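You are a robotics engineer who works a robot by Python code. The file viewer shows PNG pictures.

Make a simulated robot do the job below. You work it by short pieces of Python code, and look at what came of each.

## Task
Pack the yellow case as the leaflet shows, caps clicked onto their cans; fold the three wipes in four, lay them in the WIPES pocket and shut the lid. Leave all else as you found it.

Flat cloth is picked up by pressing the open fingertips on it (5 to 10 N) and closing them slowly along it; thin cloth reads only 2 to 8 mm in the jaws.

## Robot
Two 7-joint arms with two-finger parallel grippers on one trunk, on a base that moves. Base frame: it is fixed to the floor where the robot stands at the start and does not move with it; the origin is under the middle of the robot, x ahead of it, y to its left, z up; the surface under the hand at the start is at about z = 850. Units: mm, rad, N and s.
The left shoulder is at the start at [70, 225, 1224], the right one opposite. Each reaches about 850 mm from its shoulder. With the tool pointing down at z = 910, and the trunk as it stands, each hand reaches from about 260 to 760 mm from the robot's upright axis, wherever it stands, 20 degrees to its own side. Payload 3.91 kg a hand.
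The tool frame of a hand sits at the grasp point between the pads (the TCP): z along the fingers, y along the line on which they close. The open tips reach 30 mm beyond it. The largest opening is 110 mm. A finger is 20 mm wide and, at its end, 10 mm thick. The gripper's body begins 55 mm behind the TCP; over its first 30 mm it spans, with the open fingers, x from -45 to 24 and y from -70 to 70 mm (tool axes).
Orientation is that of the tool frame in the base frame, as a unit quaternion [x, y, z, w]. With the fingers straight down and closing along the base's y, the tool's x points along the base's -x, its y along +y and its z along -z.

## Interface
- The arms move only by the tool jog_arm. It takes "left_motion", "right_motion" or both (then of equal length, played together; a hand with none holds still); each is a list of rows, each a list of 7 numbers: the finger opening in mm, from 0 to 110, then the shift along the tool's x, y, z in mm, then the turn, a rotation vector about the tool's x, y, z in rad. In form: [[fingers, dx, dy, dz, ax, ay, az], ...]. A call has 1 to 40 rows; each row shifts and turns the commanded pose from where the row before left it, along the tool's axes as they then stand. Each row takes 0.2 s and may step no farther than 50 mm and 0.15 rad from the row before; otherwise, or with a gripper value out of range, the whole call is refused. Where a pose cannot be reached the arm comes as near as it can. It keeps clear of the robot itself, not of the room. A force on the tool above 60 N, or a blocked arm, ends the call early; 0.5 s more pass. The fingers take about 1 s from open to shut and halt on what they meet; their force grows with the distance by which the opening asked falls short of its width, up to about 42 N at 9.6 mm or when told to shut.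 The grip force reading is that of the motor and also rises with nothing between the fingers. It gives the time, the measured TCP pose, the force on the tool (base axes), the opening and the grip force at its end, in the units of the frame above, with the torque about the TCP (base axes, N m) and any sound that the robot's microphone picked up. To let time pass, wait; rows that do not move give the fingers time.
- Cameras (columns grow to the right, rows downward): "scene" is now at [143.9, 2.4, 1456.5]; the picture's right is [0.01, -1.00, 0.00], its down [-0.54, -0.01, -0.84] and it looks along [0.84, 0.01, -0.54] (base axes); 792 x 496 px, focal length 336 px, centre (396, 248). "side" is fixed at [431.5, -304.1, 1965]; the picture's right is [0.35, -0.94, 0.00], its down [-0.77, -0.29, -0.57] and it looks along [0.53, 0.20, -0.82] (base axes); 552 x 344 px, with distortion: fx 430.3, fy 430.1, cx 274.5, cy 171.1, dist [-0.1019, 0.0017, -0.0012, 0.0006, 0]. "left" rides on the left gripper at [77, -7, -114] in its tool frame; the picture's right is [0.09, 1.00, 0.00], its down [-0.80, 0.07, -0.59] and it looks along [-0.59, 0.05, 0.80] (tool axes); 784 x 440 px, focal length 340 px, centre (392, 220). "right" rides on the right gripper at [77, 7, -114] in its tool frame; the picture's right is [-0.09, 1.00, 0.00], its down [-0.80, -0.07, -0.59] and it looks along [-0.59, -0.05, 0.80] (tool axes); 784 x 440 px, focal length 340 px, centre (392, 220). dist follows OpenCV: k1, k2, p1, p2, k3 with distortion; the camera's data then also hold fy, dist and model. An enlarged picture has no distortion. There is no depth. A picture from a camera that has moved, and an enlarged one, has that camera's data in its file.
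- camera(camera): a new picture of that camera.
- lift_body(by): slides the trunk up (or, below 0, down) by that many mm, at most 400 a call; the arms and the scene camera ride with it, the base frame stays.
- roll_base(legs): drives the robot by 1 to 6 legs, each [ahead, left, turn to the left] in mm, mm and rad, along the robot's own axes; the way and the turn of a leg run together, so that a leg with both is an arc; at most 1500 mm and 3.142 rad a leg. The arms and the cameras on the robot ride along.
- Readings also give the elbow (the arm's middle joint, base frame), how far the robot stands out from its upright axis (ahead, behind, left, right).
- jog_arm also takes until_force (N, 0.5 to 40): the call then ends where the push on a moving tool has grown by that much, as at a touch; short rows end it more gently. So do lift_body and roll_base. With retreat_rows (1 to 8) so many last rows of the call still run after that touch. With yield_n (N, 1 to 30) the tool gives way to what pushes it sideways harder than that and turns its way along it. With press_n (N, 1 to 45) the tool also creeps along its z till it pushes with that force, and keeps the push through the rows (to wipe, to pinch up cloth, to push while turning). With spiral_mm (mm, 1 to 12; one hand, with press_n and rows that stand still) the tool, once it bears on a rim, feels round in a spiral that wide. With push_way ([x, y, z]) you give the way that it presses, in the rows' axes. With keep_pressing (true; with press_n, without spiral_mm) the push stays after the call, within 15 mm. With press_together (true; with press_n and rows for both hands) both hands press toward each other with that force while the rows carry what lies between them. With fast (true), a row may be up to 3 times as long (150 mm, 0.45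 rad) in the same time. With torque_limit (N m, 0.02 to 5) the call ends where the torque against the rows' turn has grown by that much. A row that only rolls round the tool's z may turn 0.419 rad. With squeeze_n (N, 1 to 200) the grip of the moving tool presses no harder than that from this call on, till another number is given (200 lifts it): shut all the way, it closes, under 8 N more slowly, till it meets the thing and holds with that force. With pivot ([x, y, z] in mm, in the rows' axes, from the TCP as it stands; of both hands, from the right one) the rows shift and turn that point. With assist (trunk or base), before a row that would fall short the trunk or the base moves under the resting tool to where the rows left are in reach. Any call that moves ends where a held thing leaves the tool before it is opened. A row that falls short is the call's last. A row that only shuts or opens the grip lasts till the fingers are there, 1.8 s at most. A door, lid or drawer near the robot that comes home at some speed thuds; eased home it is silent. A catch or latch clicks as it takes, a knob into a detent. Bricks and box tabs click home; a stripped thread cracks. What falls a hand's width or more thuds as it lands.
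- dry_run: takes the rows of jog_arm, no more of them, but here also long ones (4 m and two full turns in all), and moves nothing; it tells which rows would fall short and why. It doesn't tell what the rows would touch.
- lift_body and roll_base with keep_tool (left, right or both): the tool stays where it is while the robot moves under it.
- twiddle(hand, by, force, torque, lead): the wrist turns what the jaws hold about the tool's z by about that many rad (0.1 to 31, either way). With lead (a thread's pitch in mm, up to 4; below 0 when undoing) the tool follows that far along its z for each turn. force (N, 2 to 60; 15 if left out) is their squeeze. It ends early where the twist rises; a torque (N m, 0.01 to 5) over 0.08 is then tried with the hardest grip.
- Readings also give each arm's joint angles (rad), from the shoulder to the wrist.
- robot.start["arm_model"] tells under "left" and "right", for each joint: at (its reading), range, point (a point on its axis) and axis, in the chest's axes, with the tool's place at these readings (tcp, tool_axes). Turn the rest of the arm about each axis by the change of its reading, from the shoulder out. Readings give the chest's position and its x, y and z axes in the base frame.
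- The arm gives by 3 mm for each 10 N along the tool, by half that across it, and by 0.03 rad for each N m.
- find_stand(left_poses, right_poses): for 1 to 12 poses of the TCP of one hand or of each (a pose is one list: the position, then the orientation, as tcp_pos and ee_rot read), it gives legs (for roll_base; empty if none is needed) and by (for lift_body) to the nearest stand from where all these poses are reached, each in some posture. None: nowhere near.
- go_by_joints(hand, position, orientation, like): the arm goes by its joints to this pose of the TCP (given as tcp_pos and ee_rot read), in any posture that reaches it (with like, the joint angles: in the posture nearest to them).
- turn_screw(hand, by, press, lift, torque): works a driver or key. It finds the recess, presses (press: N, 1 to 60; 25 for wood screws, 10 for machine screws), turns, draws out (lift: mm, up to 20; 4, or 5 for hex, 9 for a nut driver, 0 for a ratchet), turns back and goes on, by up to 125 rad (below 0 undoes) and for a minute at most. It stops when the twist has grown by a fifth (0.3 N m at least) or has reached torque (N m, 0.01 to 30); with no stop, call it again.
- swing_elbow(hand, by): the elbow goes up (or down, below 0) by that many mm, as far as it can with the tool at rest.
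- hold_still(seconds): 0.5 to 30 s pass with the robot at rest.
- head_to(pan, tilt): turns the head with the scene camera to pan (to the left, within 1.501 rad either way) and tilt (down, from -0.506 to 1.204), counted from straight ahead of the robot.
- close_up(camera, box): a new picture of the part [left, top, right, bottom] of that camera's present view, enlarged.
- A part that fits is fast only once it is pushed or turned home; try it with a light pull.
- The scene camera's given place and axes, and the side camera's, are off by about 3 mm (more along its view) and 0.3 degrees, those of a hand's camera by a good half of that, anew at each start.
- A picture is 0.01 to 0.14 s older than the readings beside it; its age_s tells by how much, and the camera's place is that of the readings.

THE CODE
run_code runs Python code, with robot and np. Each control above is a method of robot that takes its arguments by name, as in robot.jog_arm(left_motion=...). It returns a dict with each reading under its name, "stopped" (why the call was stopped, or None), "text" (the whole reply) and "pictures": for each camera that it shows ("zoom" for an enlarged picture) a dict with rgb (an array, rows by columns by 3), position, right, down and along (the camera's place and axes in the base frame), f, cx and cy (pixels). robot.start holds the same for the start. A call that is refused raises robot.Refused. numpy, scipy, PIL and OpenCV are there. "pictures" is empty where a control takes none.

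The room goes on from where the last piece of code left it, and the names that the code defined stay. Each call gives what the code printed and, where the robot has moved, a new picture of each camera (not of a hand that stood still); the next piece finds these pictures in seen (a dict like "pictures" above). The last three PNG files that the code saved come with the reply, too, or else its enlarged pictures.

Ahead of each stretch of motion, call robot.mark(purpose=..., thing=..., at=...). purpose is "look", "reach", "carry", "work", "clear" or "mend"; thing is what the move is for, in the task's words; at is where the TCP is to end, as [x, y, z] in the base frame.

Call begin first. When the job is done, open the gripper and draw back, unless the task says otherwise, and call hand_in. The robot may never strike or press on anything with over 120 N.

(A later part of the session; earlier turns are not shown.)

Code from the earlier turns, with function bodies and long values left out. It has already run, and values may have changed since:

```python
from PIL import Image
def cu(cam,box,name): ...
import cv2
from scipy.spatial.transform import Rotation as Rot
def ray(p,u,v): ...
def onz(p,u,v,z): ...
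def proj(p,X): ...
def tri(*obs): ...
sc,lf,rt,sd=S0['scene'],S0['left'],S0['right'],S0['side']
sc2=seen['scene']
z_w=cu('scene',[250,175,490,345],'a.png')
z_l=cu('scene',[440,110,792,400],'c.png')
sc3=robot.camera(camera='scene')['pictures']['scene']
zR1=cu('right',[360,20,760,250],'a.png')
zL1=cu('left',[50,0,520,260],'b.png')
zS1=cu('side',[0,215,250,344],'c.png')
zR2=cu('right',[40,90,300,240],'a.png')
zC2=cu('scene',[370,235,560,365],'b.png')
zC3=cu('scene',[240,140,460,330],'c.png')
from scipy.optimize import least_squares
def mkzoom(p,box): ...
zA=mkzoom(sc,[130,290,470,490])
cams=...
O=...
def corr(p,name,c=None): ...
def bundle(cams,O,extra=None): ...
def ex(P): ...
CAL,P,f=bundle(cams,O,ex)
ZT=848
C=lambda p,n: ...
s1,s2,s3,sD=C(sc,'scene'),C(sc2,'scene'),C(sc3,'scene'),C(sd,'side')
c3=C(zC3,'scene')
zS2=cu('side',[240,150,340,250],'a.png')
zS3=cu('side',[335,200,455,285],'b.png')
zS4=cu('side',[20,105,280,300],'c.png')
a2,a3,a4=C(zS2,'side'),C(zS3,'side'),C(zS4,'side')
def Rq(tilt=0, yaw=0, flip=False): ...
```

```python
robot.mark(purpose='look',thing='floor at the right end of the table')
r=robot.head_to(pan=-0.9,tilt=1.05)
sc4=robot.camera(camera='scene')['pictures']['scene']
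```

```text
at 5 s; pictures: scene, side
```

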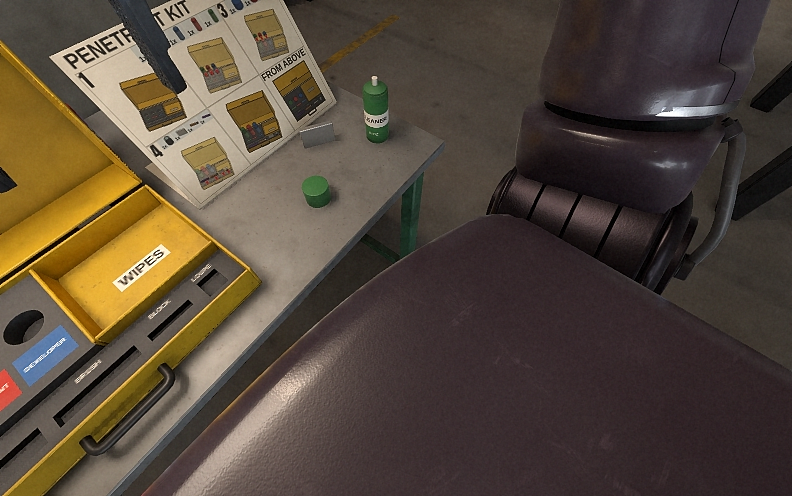

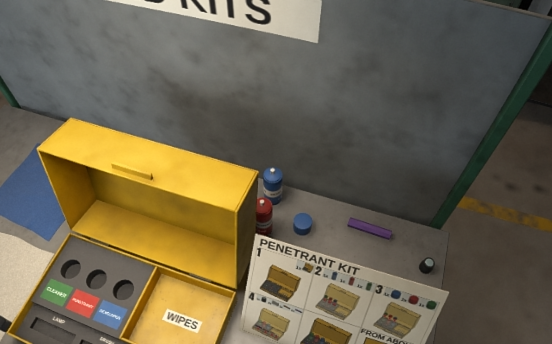

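```python
AM=robot.start['arm_model']
def fk(hand,q,pts=False):
    m=AM[hand];R=np.eye(3);t=np.zeros(3);Ps=[];Ax=[]
    for i in range(7):
        p=np.array(m['point'][i]);a=np.array(m['axis'][i]);a=a/np.linalg.norm(a)
        Ps.append(R@p+t);Ax.append(R@a)
        Ri=cv2.Rodrigues(a*(q[i]-m['at'][i]))[0]
        t=R@(p-Ri@p)+t;R=R@Ri
    T=R@np.array(m['tcp'])+t;RR=R@np.array(m['tool_axes']).T
    return (T,RR,np.array(Ps),np.array(Ax)) if pts else (T,RR)
def ik(hand,p,Rm,q0,iters=120,marg=0.03):
    m=AM[hand];lo,hi=np.array(m['range']).T;lo=lo+marg;hi=hi-marg;q=np.clip(np.array(q0,float),lo,hi)
    for it in range(iters):
        T,RR,Ps,Ax=fk(hand,q,True)
        e=np.r_[(p-T)/300,cv2.Rodrigues(Rm@RR.T)[0].ravel()]
        if np.linalg.norm(e)<1e-3:break
        J=np.vstack([np.cross(Ax,T-Ps).T/300,Ax.T]);w=np.ones(7)
        for k in range(3):
            Jw=J*w;dq=w*(Jw.T@np.linalg.solve(Jw@Jw.T+0.002*np.eye(6),e))
            bad=((q<=lo+1e-6)&(dq<0))|((q>=hi-1e-6)&(dq>0))
            if not bad.any():break
            w[bad]=0
        n=np.abs(dq).max()
        q=np.clip(q+dq*min(1,0.25/max(n,1e-9)),lo,hi)
    return q,np.linalg.norm(e[:3])*300,np.linalg.norm(e[3:])
ST={}
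def upd(r):
    for k,v in r.items():
        if k not in('pictures','text','arm_model'):ST[k]=v
    return r
upd(robot.start);upd(r)
def pose(h): return np.array(ST[h+'_tcp_pos'],float),Rot.from_quat(ST[h+'_ee_rot'])
def tochest(p,R,stand):
    x,y,th,z=stand;B=Rot.from_euler('z',th)
    return B.inv().apply(np.array(p,float)-[x,y,z])-[8,3,0],(B.inv()*R).as_matrix()
def fromchest(p,stand):
    x,y,th,z=stand;return Rot.from_euler('z',th).apply(np.array(p)+[8,3,0])+[x,y,z]
for h in('left','right'):
    best=0
    for k in range(3000):
        lo,hi=np.array(AM[h]['range']).T;q=lo+np.random.rand(7)*(hi-lo);q[3]=0.1+0.3*np.random.rand()
        T,RR,Ps,Ax=fk(h,q,True);best=max(best,np.linalg.norm(Ps[5]-Ps[1]))
    T,RR,Ps,Ax=fk(h,AM[h]['at'],True)
    print(h,best,[round(np.linalg.norm(Ps[i+1]-Ps[i])) for i in range(6)])
d=robot.dry_run(right_motion=[[110,-150,-450,330,0,0,0]]);print(d['text']);print(d.keys())
```

```text
left 661.2342096641686 [70, 90, 211, 286, 75, 55]
right 661.2650156500937 [70, 90, 211, 286, 75, 55]
every row is in reach
dict_keys(['stopped', 'text', 'every row is in reach', 'pictures'])
at 5 s; pictures: scene, side
```

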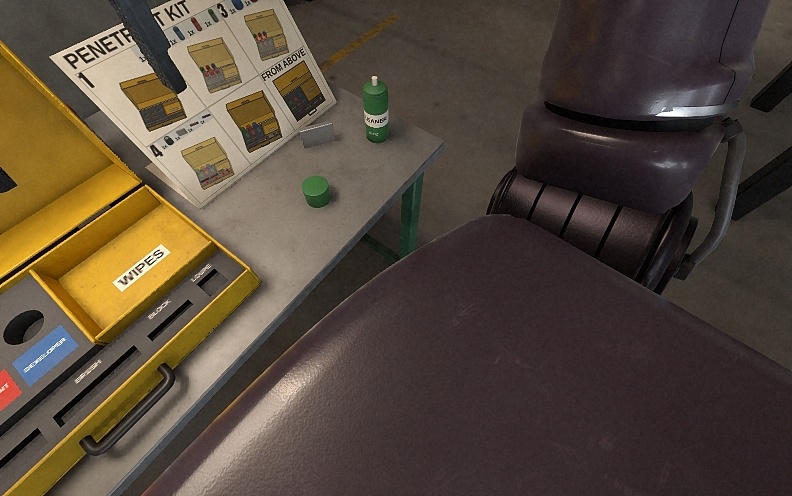

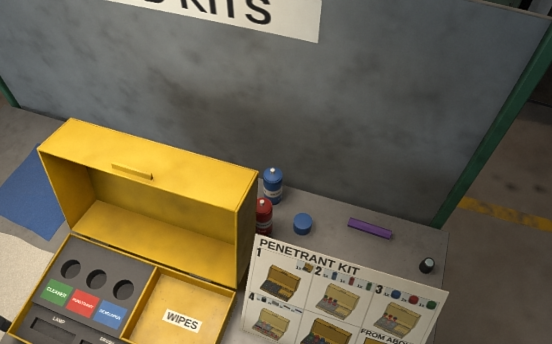

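```python
def circ(c,r,n=60):
    a=np.linspace(0,2*np.pi,n);return np.array([[c[0]+r*np.cos(t),c[1]+r*np.sin(t),c[2]] for t in a])
def overlay(p,curves,name,crop=None,s=1,col=(255,0,255)):
    im=np.ascontiguousarray(p['rgb']).copy()
    x0=y0=0
    if crop: x0,y0=crop[:2];im=im[crop[1]:crop[3],crop[0]:crop[2]]
    im=cv2.resize(im,None,fx=s,fy=s,interpolation=cv2.INTER_CUBIC)
    for cv in curves:
        uv=np.array([(proj(p,X)-[x0,y0])*s for X in cv])
        cv2.polylines(im,[np.round((uv-0.5)*16).astype(np.int32)],False,col,1,cv2.LINE_AA,4)
    Image.fromarray(im).save(name)
g=P['nozzle'];gc=P['gcap']
cur=[circ([g[0],g[1],z],r) for z,r in((848,27),(960,27),(974,26),(996.4,6.5))]+[circ([gc[0],gc[1],z],27) for z in(848,887.6)]
overlay(C(zC2,'scene'),cur,'a.png',[100,30,560,470],2)
overlay(C(zR2,'right'),cur,'b.png',[90,60,730,370],1.6)
cur=[circ(P[k],28.5) for k in('hole_g','hole_r','hole_b')]+[circ(P['hole_r']-[0,0,30],28.5)]
overlay(C(zL1,'left'),cur,'c.png',[400,260,700,370],3)
```

```text
at 5 s; pictures: a.png, b.png, c.png
```

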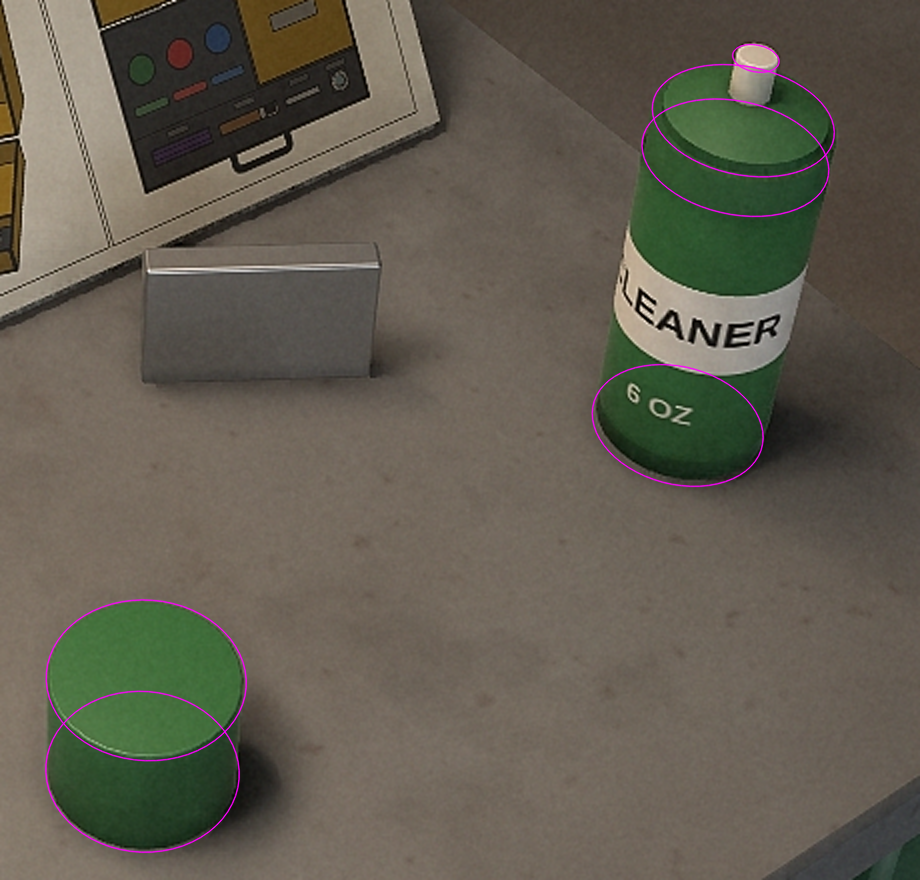

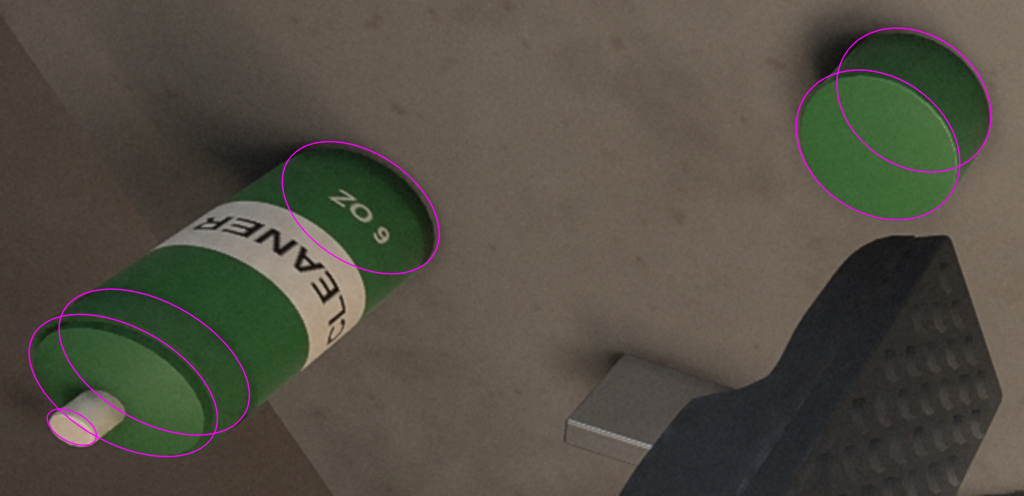

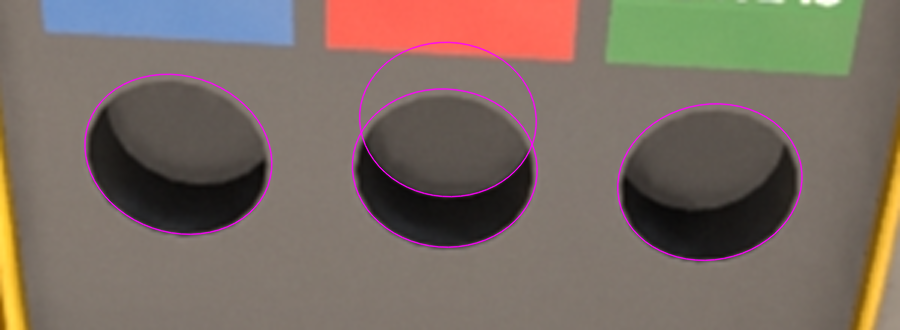

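```python
from scipy.spatial.transform import Slerp
GR={'left':110,'right':110}
def dense(p0,R0,wps,blend=60):
    Ps=[np.array(p0,float)]+[np.array(w[0],float) for w in wps];Rs=[R0]+[w[1] for w in wps]
    n=len(Ps)-1;sl=Slerp(np.arange(n+1),Rot.concatenate(Rs))
    L=[max(np.linalg.norm(Ps[i+1]-Ps[i]),1e-6) for i in range(n)]
    def lin(u):
        i=min(int(u),n-1);return Ps[i]+(u-i)*(Ps[i+1]-Ps[i])
    U=np.linspace(0,n,120*n+1);X=np.array([lin(u) for u in U]);RR=sl(U)
    Q=[RR[i] for i in range(len(U))]
    for k in range(1,n):
        b=blend[k-1] if isinstance(blend,(list,tuple)) else blend
        if b<=0: continue
        a=min(b/L[k-1],0.5);c=min(b/L[k],0.5);A=lin(k-a);Cc=lin(k+c)
        ra=(Rs[k].inv()*sl(k-a)).as_rotvec();rc=(Rs[k].inv()*sl(k+c)).as_rotvec()
        for j,u in enumerate(U):
            if k-a<u<k+c:
                t=0.5*(u-k+a)/a if u<k else 0.5+0.5*(u-k)/c
                X[j]=(1-t)**2*A+2*t*(1-t)*Ps[k]+t*t*Cc
                Q[j]=Rs[k]*Rot.from_rotvec((1-t)**2*ra+t*t*rc)
    return U,X,Rot.concatenate(Q)
def sample(h,wps,v=45,w=0.135,blend=60,n=None,start=None,ease=True):
    p0,R0=start if start else pose(h)
    U,X,Q=dense(p0,R0,wps,blend)
    dl=np.linalg.norm(np.diff(X,axis=0),axis=1);da=(Q[:-1].inv()*Q[1:]).magnitude()
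    s=np.r_[0,np.cumsum(np.maximum(dl/v,da/w)+1e-9)];T=s[-1]
    def prof(N):
        if not ease: return np.ones(N)
        k=np.arange(N);return np.minimum(1,np.minimum((k+1)/2.2,(N-k)/2.6))
    N=1
    while prof(N).sum()/prof(N).max()<T-1e-6 or (N<2 and T>0.4 and ease):N+=1
    if n:N=max(N,n)
    ss=np.cumsum(prof(N));ss=ss/ss[-1]*T
    uu=np.clip(np.interp(ss,s,U),0,U[-1]);sl=Slerp(U,Q)
    out=[]
    for u in uu:
        i=min(int(np.ceil(u-1e-6))-1,len(wps)-1);i=max(i,0)
        g=[w_[2] for w_ in wps[:i+1] if len(w_)>2 and w_[2] is not None]
        out.append((np.array([np.interp(u,U,X[:,k]) for k in range(3)]),sl(u),g[-1] if g else GR[h]))
    return (p0,R0),out
def torows(st,out):
    p,R=st;rows=[]
    for q,Q,g in out:
        rows.append([float(g)]+[float(x) for x in R.inv().apply(q-p)]+[float(x) for x in (R.inv()*Q).as_rotvec()]);p,R=q,Q
    return rows
def mkrows(left=None,right=None,**k):
    W={h:w for h,w in(('left',left),('right',right)) if w}
    n=max(len(sample(h,w,**k)[1]) for h,w in W.items());k['n']=max(n,k.get('n') or 0)
    return {h+'_motion':torows(*sample(h,w,**k)) for h,w in W.items()}
def show(r,hands=('left','right')):
    s=f"t={r.get('t')} stop={r['stopped']}"
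    for h in hands:
        p,R=pose(h);s+=f"\n {h} p={p} z={np.round(R.as_matrix()[:,2],3).tolist()} y={np.round(R.as_matrix()[:,1],3).tolist()} F={ST[h+'_ft_force']} T={ST[h+'_ft_torque']} g={ST[h+'_grip_width']}/{ST[h+'_gripper_force']} el={ST[h+'_elbow']} q={np.round(ST[h+'_joint angles'],2).tolist()}"
    s+=f"\n base={ST['robot x, y, heading']} chest={ST['chest position']} out={ST['stands out']}"
    known=('t:','left_','right_','trunk travel','robot x','stands out','chest ','head pan')
    ex=[l for l in r['text'].split('\n') if l and not l.startswith(known)]
    print(s,*ex,sep='\n ')
def dry(left=None,right=None,**k):
    m=mkrows(left,right,**k);N=len(list(m.values())[0])
    if N>40:
        k=dict(k);k['v']=90;k['w']=0.27;m=mkrows(left,right,**k)
    return robot.dry_run(**m)['text']
def go(left=None,right=None,v=45,w=0.135,blend=60,n=None,ease=True,check=True,quiet=False,tail=0,**kw):
    m=mkrows(left,right,v=v,w=w,blend=blend,n=n,ease=ease)
    for k in m: m[k]+=[[m[k][-1][0],0,0,0,0,0,0]]*tail
    N=len(list(m.values())[0])
    if check:
        t=robot.dry_run(**m)['text'] if N<=40 else dry(left,right,blend=blend)
        if 'every row is in reach' not in t: raise RuntimeError(t)
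    for i in range(0,N,40):
        r=upd(robot.jog_arm(**{k:x[i:i+40] for k,x in m.items()},**kw))
        if r['stopped']:break
    for k in m:GR[k[:-7]]=m[k][-1][0]
    if not quiet:
        show(r,[k[:-7] for k in m])
        for h,wp in(('left',left),('right',right)):
            if wp:print('  err',h,pose(h)[0]-wp[-1][0],np.round((pose(h)[1]*wp[-1][1].inv()).as_rotvec(),3).tolist())
    return r
def grip(h,g,n=1,**kw):
    GR[h]=g;r=upd(robot.jog_arm(**{h+'_motion':[[g,0,0,0,0,0,0]]*n},**kw));show(r,[h]);return r
def pic(n): return corr(robot.camera(camera=n)['pictures'][n],n)
def zoom(n,box): return corr(robot.close_up(camera=n,box=[int(b) for b in box])['pictures']['zoom'],n)
def mark(p,t,at=None):
    if at is None: robot.mark(purpose=p,thing=t)
    else: robot.mark(purpose=p,thing=t,at=[float(x) for x in at])
V=lambda *a:np.array(a,float)
YC=0.029
g=P['nozzle'].copy()
RG=Rq(0,-0.35)
wp=[(V(420,-330,1170),Rq(0,-0.25),85),(V(g[0],g[1],1075),RG,85)]
print(dry(right=wp+[(V(g[0],g[1],952),RG)]))
mark('reach','green can',[g[0],g[1],952])
upd(robot.head_to(pan=0.0,tilt=0.7))
r=go(right=wp,blend=120)
```

```text
right hand would fall short: row 7, 8, 9, 10, 11 (row 7: joint 3, 5 at its end (1 is at the shoulder); short by 9.0 mm and 0.0 rad; another posture of the arm reaches the last pose; with assist the robot looks for a place from which the rows are in reach)
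Traceback (most recent call last):
  File "code16", line 95, in <module>
    r=go(right=wp,blend=120)
  File "code16", line 70, in go
    if 'every row is in reach' not in t: raise RuntimeError(t)
                                         ^^^^^^^^^^^^^^^^^^^^^
RuntimeError: right hand would fall short: row 8, 9, 10, 11, 12, 13 (row 8: joint 3, 5 at its end (1 is at the shoulder); short by 32.0 mm and 0.017 rad; another posture of the arm reaches the last pose; with assist the robot looks for a place from which the rows are in reach)
at 6 s; pictures: scene, side
```

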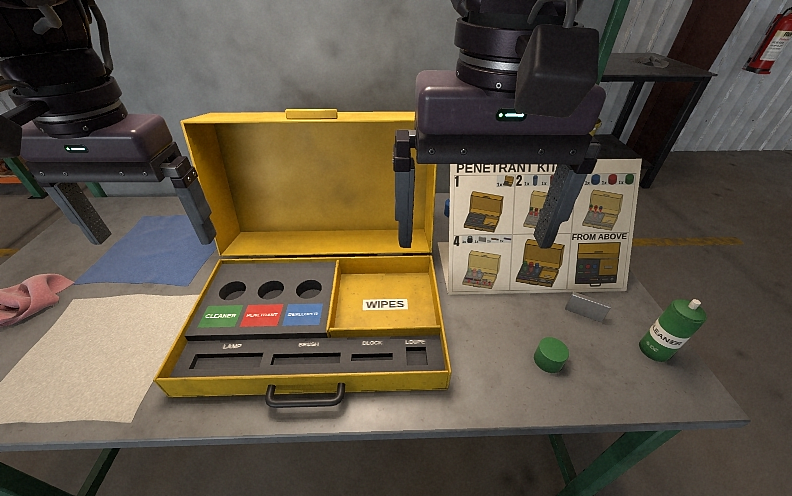

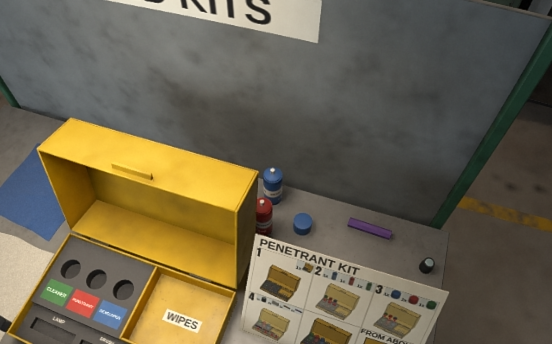

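```python
LO,HI=np.array(AM['left']['range']).T
def margin(q): return float(np.minimum(q-LO,HI-q).min())
def sols(h,p,R,stand,N=40,seed=0):
    rng=np.random.default_rng(seed);pc,Rc=tochest(p,R,stand);out=[]
    for k in range(N):
        q,e,a=ik(h,pc,Rc,LO+rng.random(7)*(HI-LO),60)
        if e<2 and a<0.01:
            out.append((q,margin(q),fromchest(fk(h,q,True)[2][3],stand)))
    return sorted(out,key=lambda s:-s[1])
def stand(): 
    x,y,t=ST['robot x, y, heading'];return (x,y,t,ST['chest position'][2])
import time;t0=time.time()
for z in(1224,1324,1424):
  for nm,p,R in(('can',V(518,-519,952),RG),('pre',V(518,-519,1075),RG)):
    S=sols('right',p,R,(-4,-2,0,z),30)
    print(z,nm,len(S))
    for q,m,e in S[:4]:print('   ',np.round(q,2).tolist(),round(m,2),e)
print(time.time()-t0)
```

```text
1224 can 11
    [1.9, 0.17, 2.14, 1.17, 1.1, 0.53, -2.6] 0.37 [ 350.7 -292.8 1308.4]
    [2.01, 0.23, 2.32, 1.25, 0.86, 0.66, -2.77] 0.23 [ 337.  -306.9 1336.1]
    [-0.97, 2.29, 0.34, 1.21, -0.97, 0.61, 2.23] 0.18 [ 247.6 -446.5 1323.6]
    [-0.98, 2.28, 0.36, 1.21, -0.99, 0.6, 2.22] 0.18 [ 247.2 -447.4 1322.2]
1224 pre 10
    [2.21, 0.19, 2.2, 1.21, 1.07, 0.85, -2.64] 0.36 [ 309.8 -298.  1390.6]
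    [-0.72, 2.4, 0.24, 1.18, -1.18, 0.79, 2.1] 0.17 [ 232.6 -424.6 1379.8]
    [2.1, 0.16, 2.04, 1.13, 1.3, 0.71, -2.49] 0.17 [ 326.6 -291.3 1366.4]
    [-0.72, 2.4, 0.24, 1.18, -1.18, 0.79, 2.1] 0.17 [ 232.7 -424.3 1380.2]
1324 can 7
    [0.5, 0.3, 0.52, 1.21, -0.05, -1.79, -0.19] 0.22 [ 221.  -323.1 1083.4]
    [1.74, 0.27, 2.36, 1.09, 0.86, 0.51, -2.7] 0.21 [ 354.  -317.4 1360.3]
    [1.8, 0.31, 2.47, 1.13, 0.71, 0.58, -2.82] 0.1 [ 348.2 -327.8 1374.8]
    [0.72, 0.39, 0.78, 0.84, -1.42, -1.84, 0.94] 0.05 [ 261.1 -352.3 1130. ]
1324 pre 11
    [2.01, 0.19, 2.22, 1.22, 1.0, 0.64, -2.68] 0.32 [ 339.3 -297.5 1436.9]
    [2.05, 0.21, 2.29, 1.26, 0.89, 0.69, -2.76] 0.24 [ 332.5 -303.6 1448.3]
    [-0.91, 2.3, 0.32, 1.22, -1.01, 0.63, 2.21] 0.24 [ 243.4 -444.4 1435. ]
    [-0.92, 2.29, 0.35, 1.21, -1.04, 0.62, 2.19] 0.23 [ 242.9 -446.1 1432.5]
1424 can 8
    [0.56, 0.51, 0.38, 0.72, -0.95, -1.35, 0.69] 0.52 [ 223.8 -376.5 1214.9]
    [0.48, 0.3, 0.51, 0.95, -0.04, -1.52, -0.19] 0.49 [ 217.7 -323.5 1181.5]
    [0.84, 0.73, -0.5, 0.47, -1.25, -0.66, 1.25] 0.21 [ 252.5 -418.4 1283.8]
    [1.05, 0.25, 1.26, 0.46, 1.26, -0.58, -1.76] 0.21 [ 322.3 -317.5 1289. ]
1424 pre 13
    [1.79, 0.24, 2.31, 1.12, 0.91, 0.51, -2.68] 0.25 [ 353.9 -311.1 1473.8]
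    [0.51, 0.31, 0.51, 1.25, -0.05, -1.85, -0.19] 0.16 [ 224.5 -324.9 1186.4]
    [1.85, 0.29, 2.43, 1.17, 0.75, 0.59, -2.81] 0.14 [ 346.9 -322.2 1490.2]
    [1.44, 0.13, 1.69, 0.91, 1.41, -0.03, -2.26] 0.05 [ 362.5 -283.8 1385.4]
1.4726977348327637
at 6 s; pictures: none, as the robot has not moved
```

```python
QC={'right':V(0.5,0.4,0.4,1.0,-0.3,-1.45,0.1),'left':V(0.5,0.4,-0.4,1.0,0.3,-1.45,-0.1)}
def ikc(h,p,R,st,q0=None,it=40):
    pc,Rc=tochest(p,R,st);q=QC[h] if q0 is None else q0
    q,e,a=ik(h,pc,Rc,q,80,0.02)
    if e>2 or a>0.01:return q,-max(e/300,a)
    cost=lambda q:np.sum(np.exp(-5*(q-LO))+np.exp(-5*(HI-q)))
    st_=0.2
    for k in range(it):
        T,RR,Ps,Ax=fk(h,q,True);J=np.vstack([np.cross(Ax,T-Ps).T/300,Ax.T]);n=np.linalg.svd(J)[2][-1]
        gr=-np.exp(-5*(q-LO))+np.exp(-5*(HI-q));n=-n*np.sign(n@gr)
        q2,e,a=ik(h,pc,Rc,q+st_*n,10,0.02)
        if e<2 and a<0.01 and cost(q2)<cost(q)-1e-5:q=q2
        else:
            st_/=2
            if st_<0.02:break
    return q,margin(q)
print(sols('left',V(518,519,952),Rq(0,0.35),(-4,-2,0,1424),30)[:2])
for z in(1300,1370,1440):
  for zt in(880,960,1080):
    print('trunk',z,'tcp z',zt)
    for y in(-500,-250,0,150):
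        print('  y',y,[round(ikc('right',V(x,y,zt),Rq(0,0),(-4,-2,0,z))[1],2) for x in(300,400,500,600,650,700)])
```

```text
[(array([ 0.6,  0.5,  0.4,  0.7, -0.9, -1.3,  0.7]), 0.5184102146958564, array([ 223.8,  376.6, 1215.3])), (array([ 0.5,  0.3,  0.5,  1. , -0. , -1.5, -0.2]), 0.49157518301276903, array([ 217.8,  323.5, 1181.9]))]
trunk 1300 tcp z 880
  y -500 [0.17, 0.21, 0.3, 0.52, np.float64(-0.07), np.float64(-0.2)]
  y -250 [0.24, 0.18, 0.21, 0.34, 0.51, np.float64(-0.04)]
  y 0 [0.19, 0.19, 0.25, 0.2, 0.07, np.float64(-0.14)]
  y 150 [0.22, 0.1, np.float64(-0.03), np.float64(-0.23), np.float64(-0.29), np.float64(-0.36)]
trunk 1300 tcp z 960
  y -500 [np.float64(-0.04), np.float64(-0.01), 0.1, 0.31, 0.26, np.float64(-0.13)]
  y -250 [0.02, np.float64(-0.04), np.float64(-0.01), 0.13, 0.24, 0.44]
  y 0 [np.float64(-0.04), np.float64(-0.03), 0.05, 0.14, 0.14, np.float64(-0.07)]
  y 150 [np.float64(-0.01), 0.07, np.float64(-0.06), np.float64(-0.2), np.float64(-0.23), np.float64(-0.3)]
trunk 1300 tcp z 1080
  y -500 [np.float64(-0.23), np.float64(-0.2), np.float64(-0.13), 0.03, 0.23, np.float64(-0.08)]
  y -250 [np.float64(-0.29), np.float64(-0.23), np.float64(-0.2), np.float64(-0.11), np.float64(-0.03), 0.21]
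  y 0 [np.float64(-0.25), np.float64(-0.22), np.float64(-0.16), np.float64(-0.04), 0.08, np.float64(-0.02)]
  y 150 [np.float64(-0.2), np.float64(-0.14), np.float64(-0.11), np.float64(-0.19), np.float64(-0.26), np.float64(-0.32)]
trunk 1370 tcp z 880
  y -500 [0.37, 0.4, 0.54, np.float64(-0.02), np.float64(-0.15), np.float64(-0.28)]
  y -250 [0.44, 0.38, 0.4, 0.54, 0.39, np.float64(-0.11)]
  y 0 [0.39, 0.37, 0.27, 0.16, np.float64(-0.09), np.float64(-0.22)]
  y 150 [0.23, 0.1, np.float64(-0.03), np.float64(-0.26), np.float64(-0.32), np.float64(-0.5)]
trunk 1370 tcp z 960
  y -500 [0.15, 0.18, 0.27, 0.5, np.float64(-0.06), np.float64(-0.19)]
  y -250 [0.21, 0.15, 0.18, 0.31, 0.49, np.float64(-0.03)]
  y 0 [0.16, 0.16, 0.23, 0.19, 0.08, np.float64(-0.13)]
  y 150 [0.19, 0.1, np.float64(-0.04), np.float64(-0.2), np.float64(-0.29), np.float64(-0.34)]
trunk 1370 tcp z 1080
  y -500 [np.float64(-0.12), np.float64(-0.09), np.float64(-0.03), 0.17, 0.36, np.float64(-0.1)]
  y -250 [np.float64(-0.1), np.float64(-0.12), np.float64(-0.09), 0.02, 0.12, 0.34]
  y 0 [np.float64(-0.12), np.float64(-0.11), np.float64(-0.05), 0.11, 0.13, np.float64(-0.05)]
  y 150 [np.float64(-0.09), np.float64(-0.04), np.float64(-0.05), np.float64(-0.18), np.float64(-0.25), np.float64(-0.28)]
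trunk 1440 tcp z 880
  y -500 [0.52, 0.67, 0.67, np.float64(-0.14), np.float64(-0.25), np.float64(-0.37)]
  y -250 [0.58, 0.53, 0.58, 0.48, np.float64(-0.08), np.float64(-0.21)]
  y 0 [0.56, 0.43, 0.32, np.float64(-0.07), np.float64(-0.19), np.float64(-0.32)]
  y 150 [0.23, 0.09, np.float64(-0.12), np.float64(-0.42), np.float64(-0.5), np.float64(-0.56)]
trunk 1440 tcp z 960
  y -500 [0.34, 0.37, 0.5, 0.09, np.float64(-0.14), np.float64(-0.26)]
  y -250 [0.41, 0.35, 0.37, 0.53, 0.46, np.float64(-0.1)]
  y 0 [0.36, 0.36, 0.25, 0.17, np.float64(-0.08), np.float64(-0.21)]
  y 150 [0.23, 0.1, np.float64(-0.03), np.float64(-0.21), np.float64(-0.34), np.float64(-0.49)]
trunk 1440 tcp z 1080
  y -500 [0.02, 0.05, 0.14, 0.37, 0.09, np.float64(-0.15)]
  y -250 [0.06, 0.02, 0.05, 0.18, 0.31, 0.4]
  y 0 [0.02, 0.02, 0.1, 0.14, 0.13, np.float64(-0.09)]
  y 150 [0.06, 0.1, np.float64(-0.06), np.float64(-0.23), np.float64(-0.27), np.float64(-0.31)]
at 6 s; pictures: none, as the robot has not moved
```

```python
QC['left']=QC['right'].copy()
def jpath(h,q0,q1,st,n=11):
    for t in np.linspace(0,1,n):
        q=q0+(q1-q0)*t;T,RR,Ps,Ax=fk(h,q,True)
        print(round(t,1),'tcp',fromchest(T,st),'wr',fromchest(Ps[5],st),'el',fromchest(Ps[3],st),np.round(RR[:,2],2).tolist())
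st=(-4,-2,0,1430)
pre=V(505,-515,1090);RG=Rq(0,-0.35)
q1,m=ikc('right',pre,RG,st);print(np.round(q1,2).tolist(),m)
jpath('right',np.array(ST['right_joint angles']),q1,st)
print(ikc('right',V(518,-519,952),RG,st))
for b in((40,250),(60,300),(60,350)):
    print(b,[round(ikc('right',V(632,350,z),Rq(0,yw),(*b,0,1430))[1],2) for z in(968,1020) for yw in(0,0.4)])
```

```text
[0.47, 0.31, 0.49, 1.34, 0.07, -1.89, -0.29] 0.11621488683423742
0.0 tcp [ 365.5  -70.2 1491.4] wr [ 364.6  -71.3 1681.4] el [ 159.1 -298.2 1707.9] [0.0, 0.01, -1.0]
0.1 tcp [ 399.7   14.1 1477.8] wr [ 370.3  -18.8 1662.7] el [ 218.6 -296.5 1681.7] [0.15, 0.17, -0.97]
0.2 tcp [ 416.   106.3 1500.6] wr [ 370.5   13.9 1660.2] el [ 270.5 -295.9 1643. ] [0.24, 0.49, -0.84]
0.3 tcp [ 432.4  170.5 1567.1] wr [ 377.8   21.6 1671.8] el [ 312.3 -296.6 1593.5] [0.29, 0.78, -0.55]
0.4 tcp [ 476.6  173.5 1657.1] wr [ 401.8    1.5 1687.3] el [ 342.  -298.5 1535.6] [0.39, 0.91, -0.16]
0.5 tcp [ 560.8  100.6 1723.1] wr [ 444.8  -46.5 1691.8] el [ 357.9 -301.5 1472.1] [0.61, 0.77, 0.17]
0.6 tcp [ 664.7  -36.5 1715.2] wr [ 499.8 -119.4 1670.3] el [ 358.9 -305.3 1405.9] [0.87, 0.44, 0.24]
0.7 tcp [ 741.4 -203.7 1611.6] wr [ 551.6 -211.3 1613.3] el [ 344.3 -309.7 1340.5] [1.0, 0.04, -0.01]
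0.8 tcp [ 744.4 -358.1 1435. ] wr [ 580.6 -314.2 1520.5] el [ 314.4 -314.5 1279.5] [0.86, -0.23, -0.45]
0.9 tcp [ 657.6 -465.9 1241.8] wr [ 568.6 -418.6 1402.8] el [ 270.3 -319.3 1226.7] [0.47, -0.25, -0.85]
1.0 tcp [ 504.9 -514.9 1089.9] wr [ 504.8 -514.9 1279.9] el [ 214.1 -323.9 1185.5] [0.0, -0.0, -1.0]
(array([ 0.5,  0.4,  0.5,  0.9, -0.6, -1.5,  0.3]), 0.5505001600251747)
(40, 250) [np.float64(-0.06), np.float64(-0.07), np.float64(-0.01), np.float64(-0.01)]
(60, 300) [0.14, 0.14, 0.12, 0.12]
(60, 350) [0.24, 0.24, 0.17, 0.17]
at 6 s; pictures: none, as the robot has not moved
```

```python
mark('reach','green can',[518,-519,952])
r=upd(robot.lift_body(by=206,keep_tool='both'));show(r)
pre=V(512,-517,1075)
q1,m=ikc('right',pre,RG,stand());print(np.round(q1,2).tolist(),m)
jpath('right',np.array(ST['right_joint angles']),q1,stand())
```

```text
t=8.1 stop=None
 left p=[ 434.7  270.8 1230.1] z=[0.0, -0.002, -1.0] y=[-0.002, 1.0, -0.002] F=[1.1, 1.6, 0.6] T=[-0.13, 0.17, 0.18] g=110.0/0.0 el=[167.0, 413.0, 1511.0] q=[-0.36, 2.43, 0.63, 1.93, -1.33, 0.76, 2.46]
 right p=[ 368.8  -69.2 1282. ] z=[-0.002, 0.004, -1.0] y=[0.002, 1.0, 0.004] F=[0.6, 0.4, -1.1] T=[-0.07, 0.01, -0.04] g=110.0/0.0 el=[220.0, -336.0, 1532.0] q=[2.59, 0.44, -1.87, 1.95, -1.4, 0.91, 3.02]
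 base=[-4.1, -2.0, -0.002] chest=[4.0, 1.0, 1296.7] out=[490.0, 260.0, 490.0, 400.0]
 right hand out of reach, approached as far as the arm can: row 1
[0.62, 0.34, 0.52, 1.39, -0.13, -1.99, -0.14] -0.10773113523057179
0.0 tcp [ 365.1  -70.8 1284.3] wr [ 364.1  -71.7 1474.3] el [ 219.1 -336.7 1532.8] [0.01, 0.0, -1.0]
0.1 tcp [ 397.3   15.2 1301.5] wr [ 361.2  -34.4 1481.3] el [ 260.1 -333.  1503.1] [0.19, 0.26, -0.95]
0.2 tcp [ 419.4   94.  1355. ] wr [ 360.4  -14.8 1499.2] el [ 294.8 -330.3 1466.1] [0.31, 0.57, -0.76]
0.3 tcp [ 446.7  135.  1440.1] wr [ 368.6  -16.6 1523.9] el [ 322.2 -328.6 1423. ] [0.41, 0.8, -0.44]
0.4 tcp [ 495.3  116.2 1532. ] wr [ 390.5  -41.5 1547.3] el [ 341.2 -327.9 1374.9] [0.55, 0.83, -0.08]
0.5 tcp [ 568.2   32.6 1592.6] wr [ 426.4  -89.3 1559.1] el [ 350.9 -327.9 1323.5] [0.75, 0.64, 0.18]
0.6 tcp [ 648.4 -100.7 1587.8] wr [ 471.2 -157.4 1549.2] el [ 350.7 -328.6 1270.3] [0.93, 0.3, 0.2]
0.7 tcp [ 704.5 -253.2 1504.5] wr [ 515.  -241.2 1510.7] el [ 340.  -329.8 1217.3] [1.0, -0.06, -0.03]
0.8 tcp [ 706.8 -390.1 1359.7] wr [ 544.8 -334.1 1441.8] el [ 318.9 -331.1 1166.4] [0.85, -0.29, -0.43]
0.9 tcp [ 643.7 -484.5 1193.2] wr [ 547.6 -428.6 1347.2] el [ 287.6 -332.4 1119.8] [0.51, -0.29, -0.81]
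1.0 tcp [ 528.5 -527.1 1049. ] wr [ 513.2 -516.9 1238.1] el [ 246.9 -333.5 1079.7] [0.08, -0.05, -1.0]
at 8 s; pictures: scene, side
```

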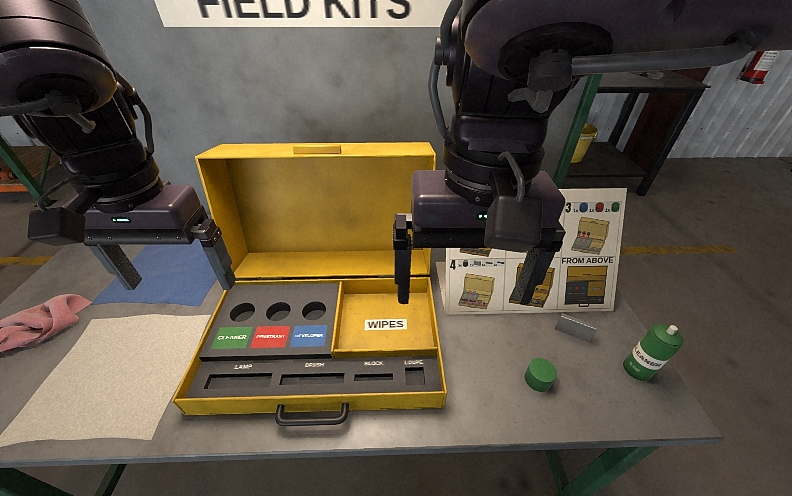

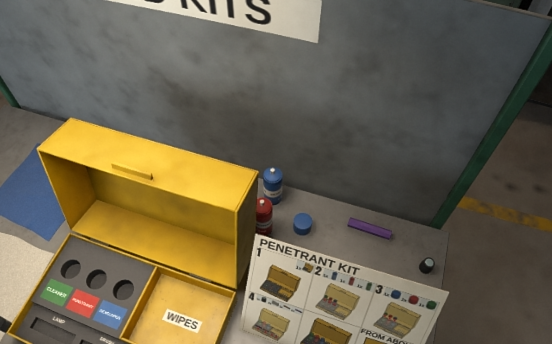

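```python
r=upd(robot.lift_body(by=135));show(r)
pre=V(512,-517,1078)
q1,m=ikc('right',pre,RG,stand());print(np.round(q1,2).tolist(),m)
try:
    r=upd(robot.go_by_joints(hand='right',position=list(pre),orientation=list(RG.as_quat()),like=list(q1)));show(r)
except robot.Refused as e: print('refused',e)
```

```text
t=10.3 stop=None
 left p=[ 435.6  270.6 1364. ] z=[-0.002, -0.002, -1.0] y=[-0.002, 1.0, -0.002] F=[-0.4, -0.4, 0.5] T=[0.07, 0.14, -0.09] g=110.0/0.1 el=[167.0, 413.0, 1646.0] q=[-0.36, 2.43, 0.63, 1.93, -1.33, 0.76, 2.46]
 right p=[ 370.4  -69.1 1416.3] z=[-0.004, 0.002, -1.0] y=[0.002, 1.0, 0.002] F=[0.1, 0.0, -0.6] T=[-0.09, 0.08, 0.06] g=110.0/0.2 el=[221.0, -336.0, 1667.0] q=[2.59, 0.44, -1.87, 1.95, -1.4, 0.91, 3.02]
 base=[-4.1, -2.0, -0.002] chest=[5.1, 1.2, 1431.5] out=[490.0, 260.0, 490.0, 400.0]
[0.48, 0.31, 0.49, 1.28, 0.06, -1.85, -0.27] 0.16177525798043613
refused it found no way there; nothing moved
at 10 s; pictures: scene, right, left, side
```

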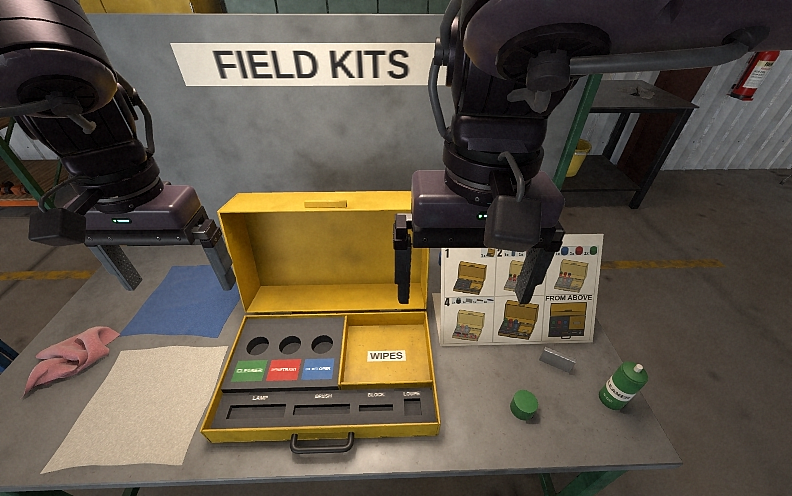

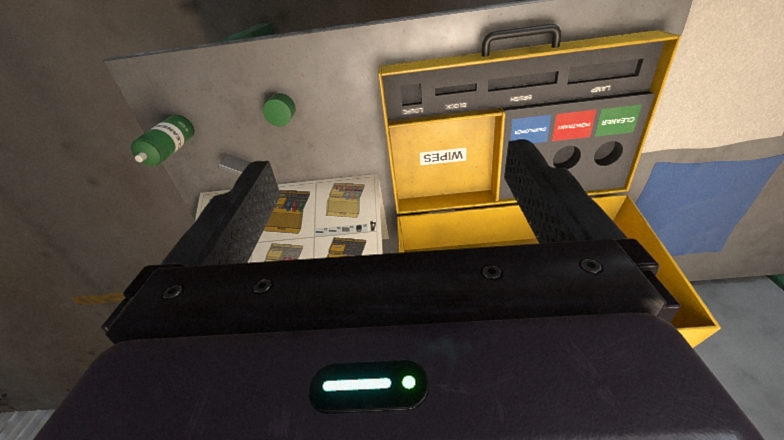

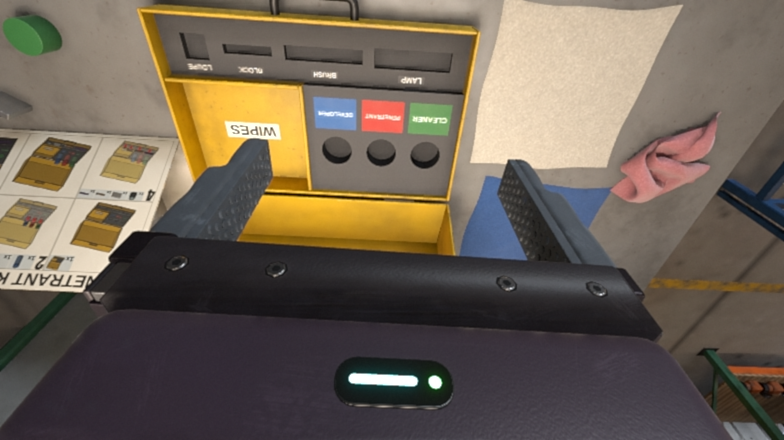

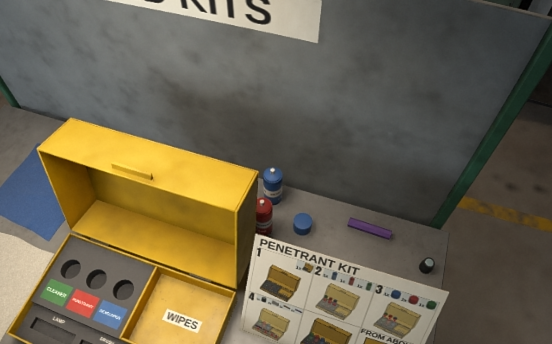

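```python
from scipy.optimize import minimize
def segdev(h,qa,qb,n=9):
    Ts=[];Rs=[]
    for t in np.linspace(0,1,n):
        T,RR=fk(h,qa+(qb-qa)*t);Ts.append(T);Rs.append(RR)
    Ts=np.array(Ts);d=Ts[-1]-Ts[0];u=np.clip((Ts-Ts[0])@d/(d@d+1e-9),0,1)
    dev=np.linalg.norm(Ts-Ts[0]-u[:,None]*d,axis=1).max()
    L=np.linalg.norm(np.diff(Ts,axis=0),axis=1).sum()
    A=sum(np.linalg.norm(cv2.Rodrigues(Rs[i].T@Rs[i+1])[0]) for i in range(n-1))
    return dev,L,A,Ts
def via(h,q0,q1,st,nv=1,tries=6,xmax=620,seed=0):
    rng=np.random.default_rng(seed);best=None;sg=1 if h=='left' else -1
    def cost(x):
        Q=[q0]+list(x.reshape(nv,7))+[q1];c=0
        for a,b in zip(Q[:-1],Q[1:]):
            dev,L,A,Ts=segdev(h,a,b,7)
            c+=L+80*A+60*np.linalg.norm(b-a)+5*max(0,dev-130)+5*max(0,Ts[:,0].max()-xmax)+5*max(0,min(Ts[0,2],Ts[-1,2])-20-Ts[:,2].min())+3*max(0,330-Ts[:,0].min())+3*max(0,20-(sg*Ts[:,1]).min())
        return c
    for k in range(tries):
        x0=np.array([q0+(q1-q0)*(i+1)/(nv+1) for i in range(nv)]).ravel()+rng.normal(0,0.5*(k>0),7*nv)
        s=minimize(cost,np.clip(x0,np.tile(LO+.15,nv),np.tile(HI-.15,nv)),method='L-BFGS-B',bounds=list(zip(LO+.12,HI-.12))*nv,options=dict(maxiter=60))
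        if best is None or s.fun<best.fun:best=s
    return best.x.reshape(nv,7),best.fun
q0=np.array(ST['right_joint angles']);t0=time.time()
vs,c=via('right',q0,q1,stand(),1,5);print(np.round(vs,2).tolist(),c,time.time()-t0)
Q=[q0]+list(vs)+[q1]
for a,b in zip(Q[:-1],Q[1:]):
    print(segdev('right',a,b)[:3]);jpath('right',a,b,stand(),6)
```

```text
[[0.81, 0.64, -0.99, 1.89, -1.35, -1.72, 2.12]] 1526.6703433759885 11.71420168876648
(np.float64(129.9999995908202), np.float64(438.1596282833136), np.float64(1.6617016452236044))
0.0 tcp [ 365.5  -70.6 1419.1] wr [ 364.4  -71.3 1609.1] el [ 219.2 -336.1 1667.7] [0.01, 0.0, -1.0]
0.2 tcp [ 440.3  -40.9 1363.9] wr [ 393.1  -62.2 1546.7] el [ 286.7 -346.6 1600.6] [0.25, 0.11, -0.96]
0.4 tcp [ 504.6  -22.9 1321.4] wr [ 412.7  -62.5 1482.9] el [ 326.2 -357.3 1515.9] [0.48, 0.21, -0.85]
0.6 tcp [ 556.5  -41.8 1282.8] wr [ 423.9  -72.1 1415.4] el [ 333.9 -368.3 1424.7] [0.7, 0.16, -0.7]
0.8 tcp [ 581.9 -106.5 1238. ] wr [ 423.9  -90.7 1342.4] el [ 310.2 -379.5 1338.3] [0.83, -0.08, -0.55]
1.0 tcp [ 561.4 -202.6 1191.3] wr [ 408.1 -117.6 1264.8] el [ 259.2 -390.8 1267.4] [0.81, -0.45, -0.39]
(np.float64(122.4956780252123), np.float64(447.1198358427262), np.float64(1.3999785066678945))
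0.0 tcp [ 561.4 -202.6 1191.3] wr [ 408.1 -117.6 1264.8] el [ 259.2 -390.8 1267.4] [0.81, -0.45, -0.39]
0.2 tcp [ 604.1 -249.4 1227.8] wr [ 475.8 -140.4 1316. ] el [ 257.  -377.  1252.2] [0.68, -0.57, -0.46]
0.4 tcp [ 623.6 -321.3 1238.8] wr [ 530.6 -204.4 1356.3] el [ 251.6 -363.7 1236.7] [0.49, -0.61, -0.62]
0.6 tcp [ 614.7 -402.6 1215.7] wr [ 560.7 -302.1 1367.7] el [ 243.3 -350.8 1220.9] [0.29, -0.53, -0.8]
0.8 tcp [ 576.2 -473.7 1158.8] wr [ 556.2 -414.8 1338.4] el [ 231.8 -337.8 1205.1] [0.11, -0.31, -0.94]
1.0 tcp [ 511.9 -516.9 1077.9] wr [ 511.8 -516.9 1267.9] el [ 217.3 -324.3 1189.4] [0.0, -0.0, -1.0]
at 10 s; pictures: none, as the robot has not moved
```

```python
def byjoints(h,q,p=None,R=None):
    st=stand()
    if p is None:
        T,RR=fk(h,q);p=fromchest(T,st);R=Rot.from_euler('z',st[2])*Rot.from_matrix(RR)
    r=upd(robot.go_by_joints(hand=h,position=[float(x) for x in p],orientation=[float(x) for x in R.as_quat()],like=[float(x) for x in q]));show(r,[h]);return r
mark('reach','green can',[518,-519,952])
byjoints('right',vs[0])
byjoints('right',q1,pre,RG)
```

```text
t=14.9 stop=None
 right p=[ 561.2 -202.  1191. ] z=[0.807, -0.446, -0.387] y=[0.23, 0.841, -0.49] F=[3.2, 1.2, -1.6] T=[-0.18, 0.33, -0.33] g=110.0/0.0 el=[256.0, -401.0, 1273.9] q=[0.82, 0.68, -1.03, 1.93, -1.21, -1.71, 2.03]
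 base=[-4.1, -2.0, -0.002] chest=[5.4, 0.5, 1431.7] out=[610.0, 260.0, 490.0, 480.0]
Traceback (most recent call last):
  File "code23", line 9, in <module>
    byjoints('right',q1,pre,RG)
    ~~~~~~~~^^^^^^^^^^^^^^^^^^^
  File "code23", line 6, in byjoints
    r=upd(robot.go_by_joints(hand=h,position=[float(x) for x in p],orientation=[float(x) for x in R.as_quat()],like=[float(x) for x in q]));show(r,[h]);return r
          ~~~~~~~~~~~~~~~~~~^^^^^^^^^^^^^^^^^^^^^^^^^^^^^^^^^^^^^^^^^^^^^^^^^^^^^^^^^^^^^^^^^^^^^^^^^^^^^^^^^^^^^^^^^^^^^^^^^^^^^^^^^^^^^^
Refused: it found no way there; nothing moved
at 15 s; pictures: scene, right, side
```

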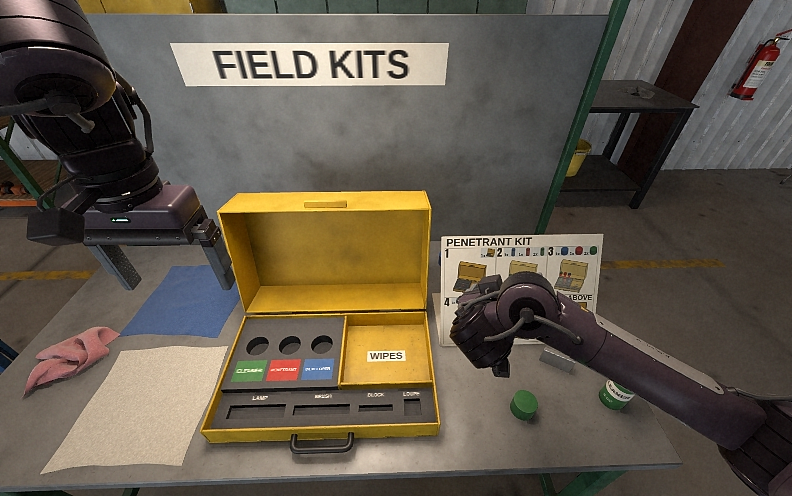

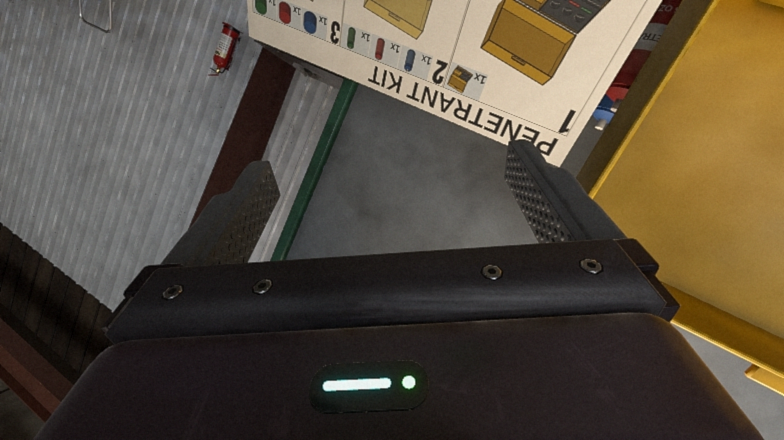

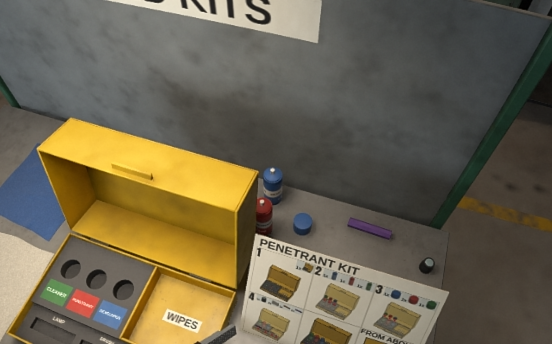

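```python
for tilt in(0,0.3,0.6):
  for yaw in(-1.2,-0.5,0.5,1.5):
    R=Rq(tilt,yaw);zt=R.as_matrix()[:,2]
    print(tilt,yaw,dry(right=[(V(518,-519,1075)-zt*[60,60,0],R),(V(518,-519,952),R)])[:260])
```

```text
0 -1.2 every row is in reach
0 -0.5 right hand would fall short: row 9, 10 (row 9: the arm would meet the robot's body; short by 16.0 mm and 0.052 rad; another posture of the arm reaches the last pose; with assist the robot looks for a place from which the rows are in reach)
0 0.5 every row is in reach
0 1.5 every row is in reach
0.3 -1.2 every row is in reach
0.3 -0.5 every row is in reach
0.3 0.5 every row is in reach
0.3 1.5 every row is in reach
0.6 -1.2 every row is in reach
0.6 -0.5 every row is in reach
0.6 0.5 every row is in reach
0.6 1.5 right hand would fall short: row 16, 17 (row 16: the arm is stretched; short by 32.0 mm and 0.0 rad; the last pose is in reach with the trunk moved by -50.0 mm; with assist the robot looks for a place from which the rows are in reach)
at 15 s; pictures: scene, side
```

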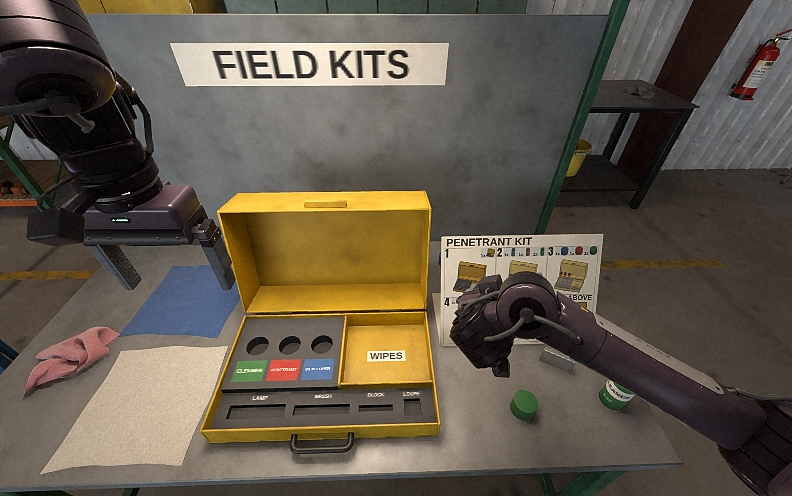

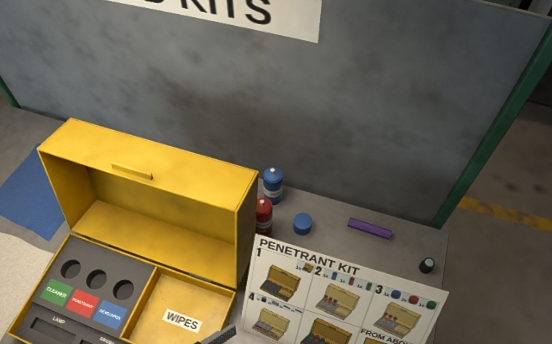

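```python
RG=Rq(0.35,-0.35);zt=RG.as_matrix()[:,2]
G=V(g[0],g[1],950)
r=go(right=[(V(520,-400,1130),Rq(0.6,-0.4),85),(G-zt*100,RG,85)],blend=100)
p=pic('right')
cur=[circ([g[0],g[1],z],r_) for z,r_ in((850,26.5),(970,26.5),(996.4,6.3))]
overlay(p,cur,'a.png',[250,40,560,280],3)
```

```text
t=18.1 stop=None
 right p=[ 485.6 -508.5 1045.2] z=[0.322, -0.121, -0.939] y=[0.342, 0.94, -0.003] F=[0.9, -0.6, 0.2] T=[0.09, 0.17, 0.13] g=85.0/0.1 el=[109.0, -501.0, 1320.0] q=[0.17, 1.18, -0.24, 1.51, -1.11, -0.48, 1.76]
 base=[-4.1, -2.0, -0.002] chest=[4.6, -1.4, 1432.7] out=[520.0, 260.0, 490.0, 570.0]
 right joints allow a turn about the tool's z of: [6.109, -4.887]
  err right [ 0.2 -1.   1.3] [-0.004, -0.0, 0.0]
at 18 s; pictures: scene, right, side, a.png
```

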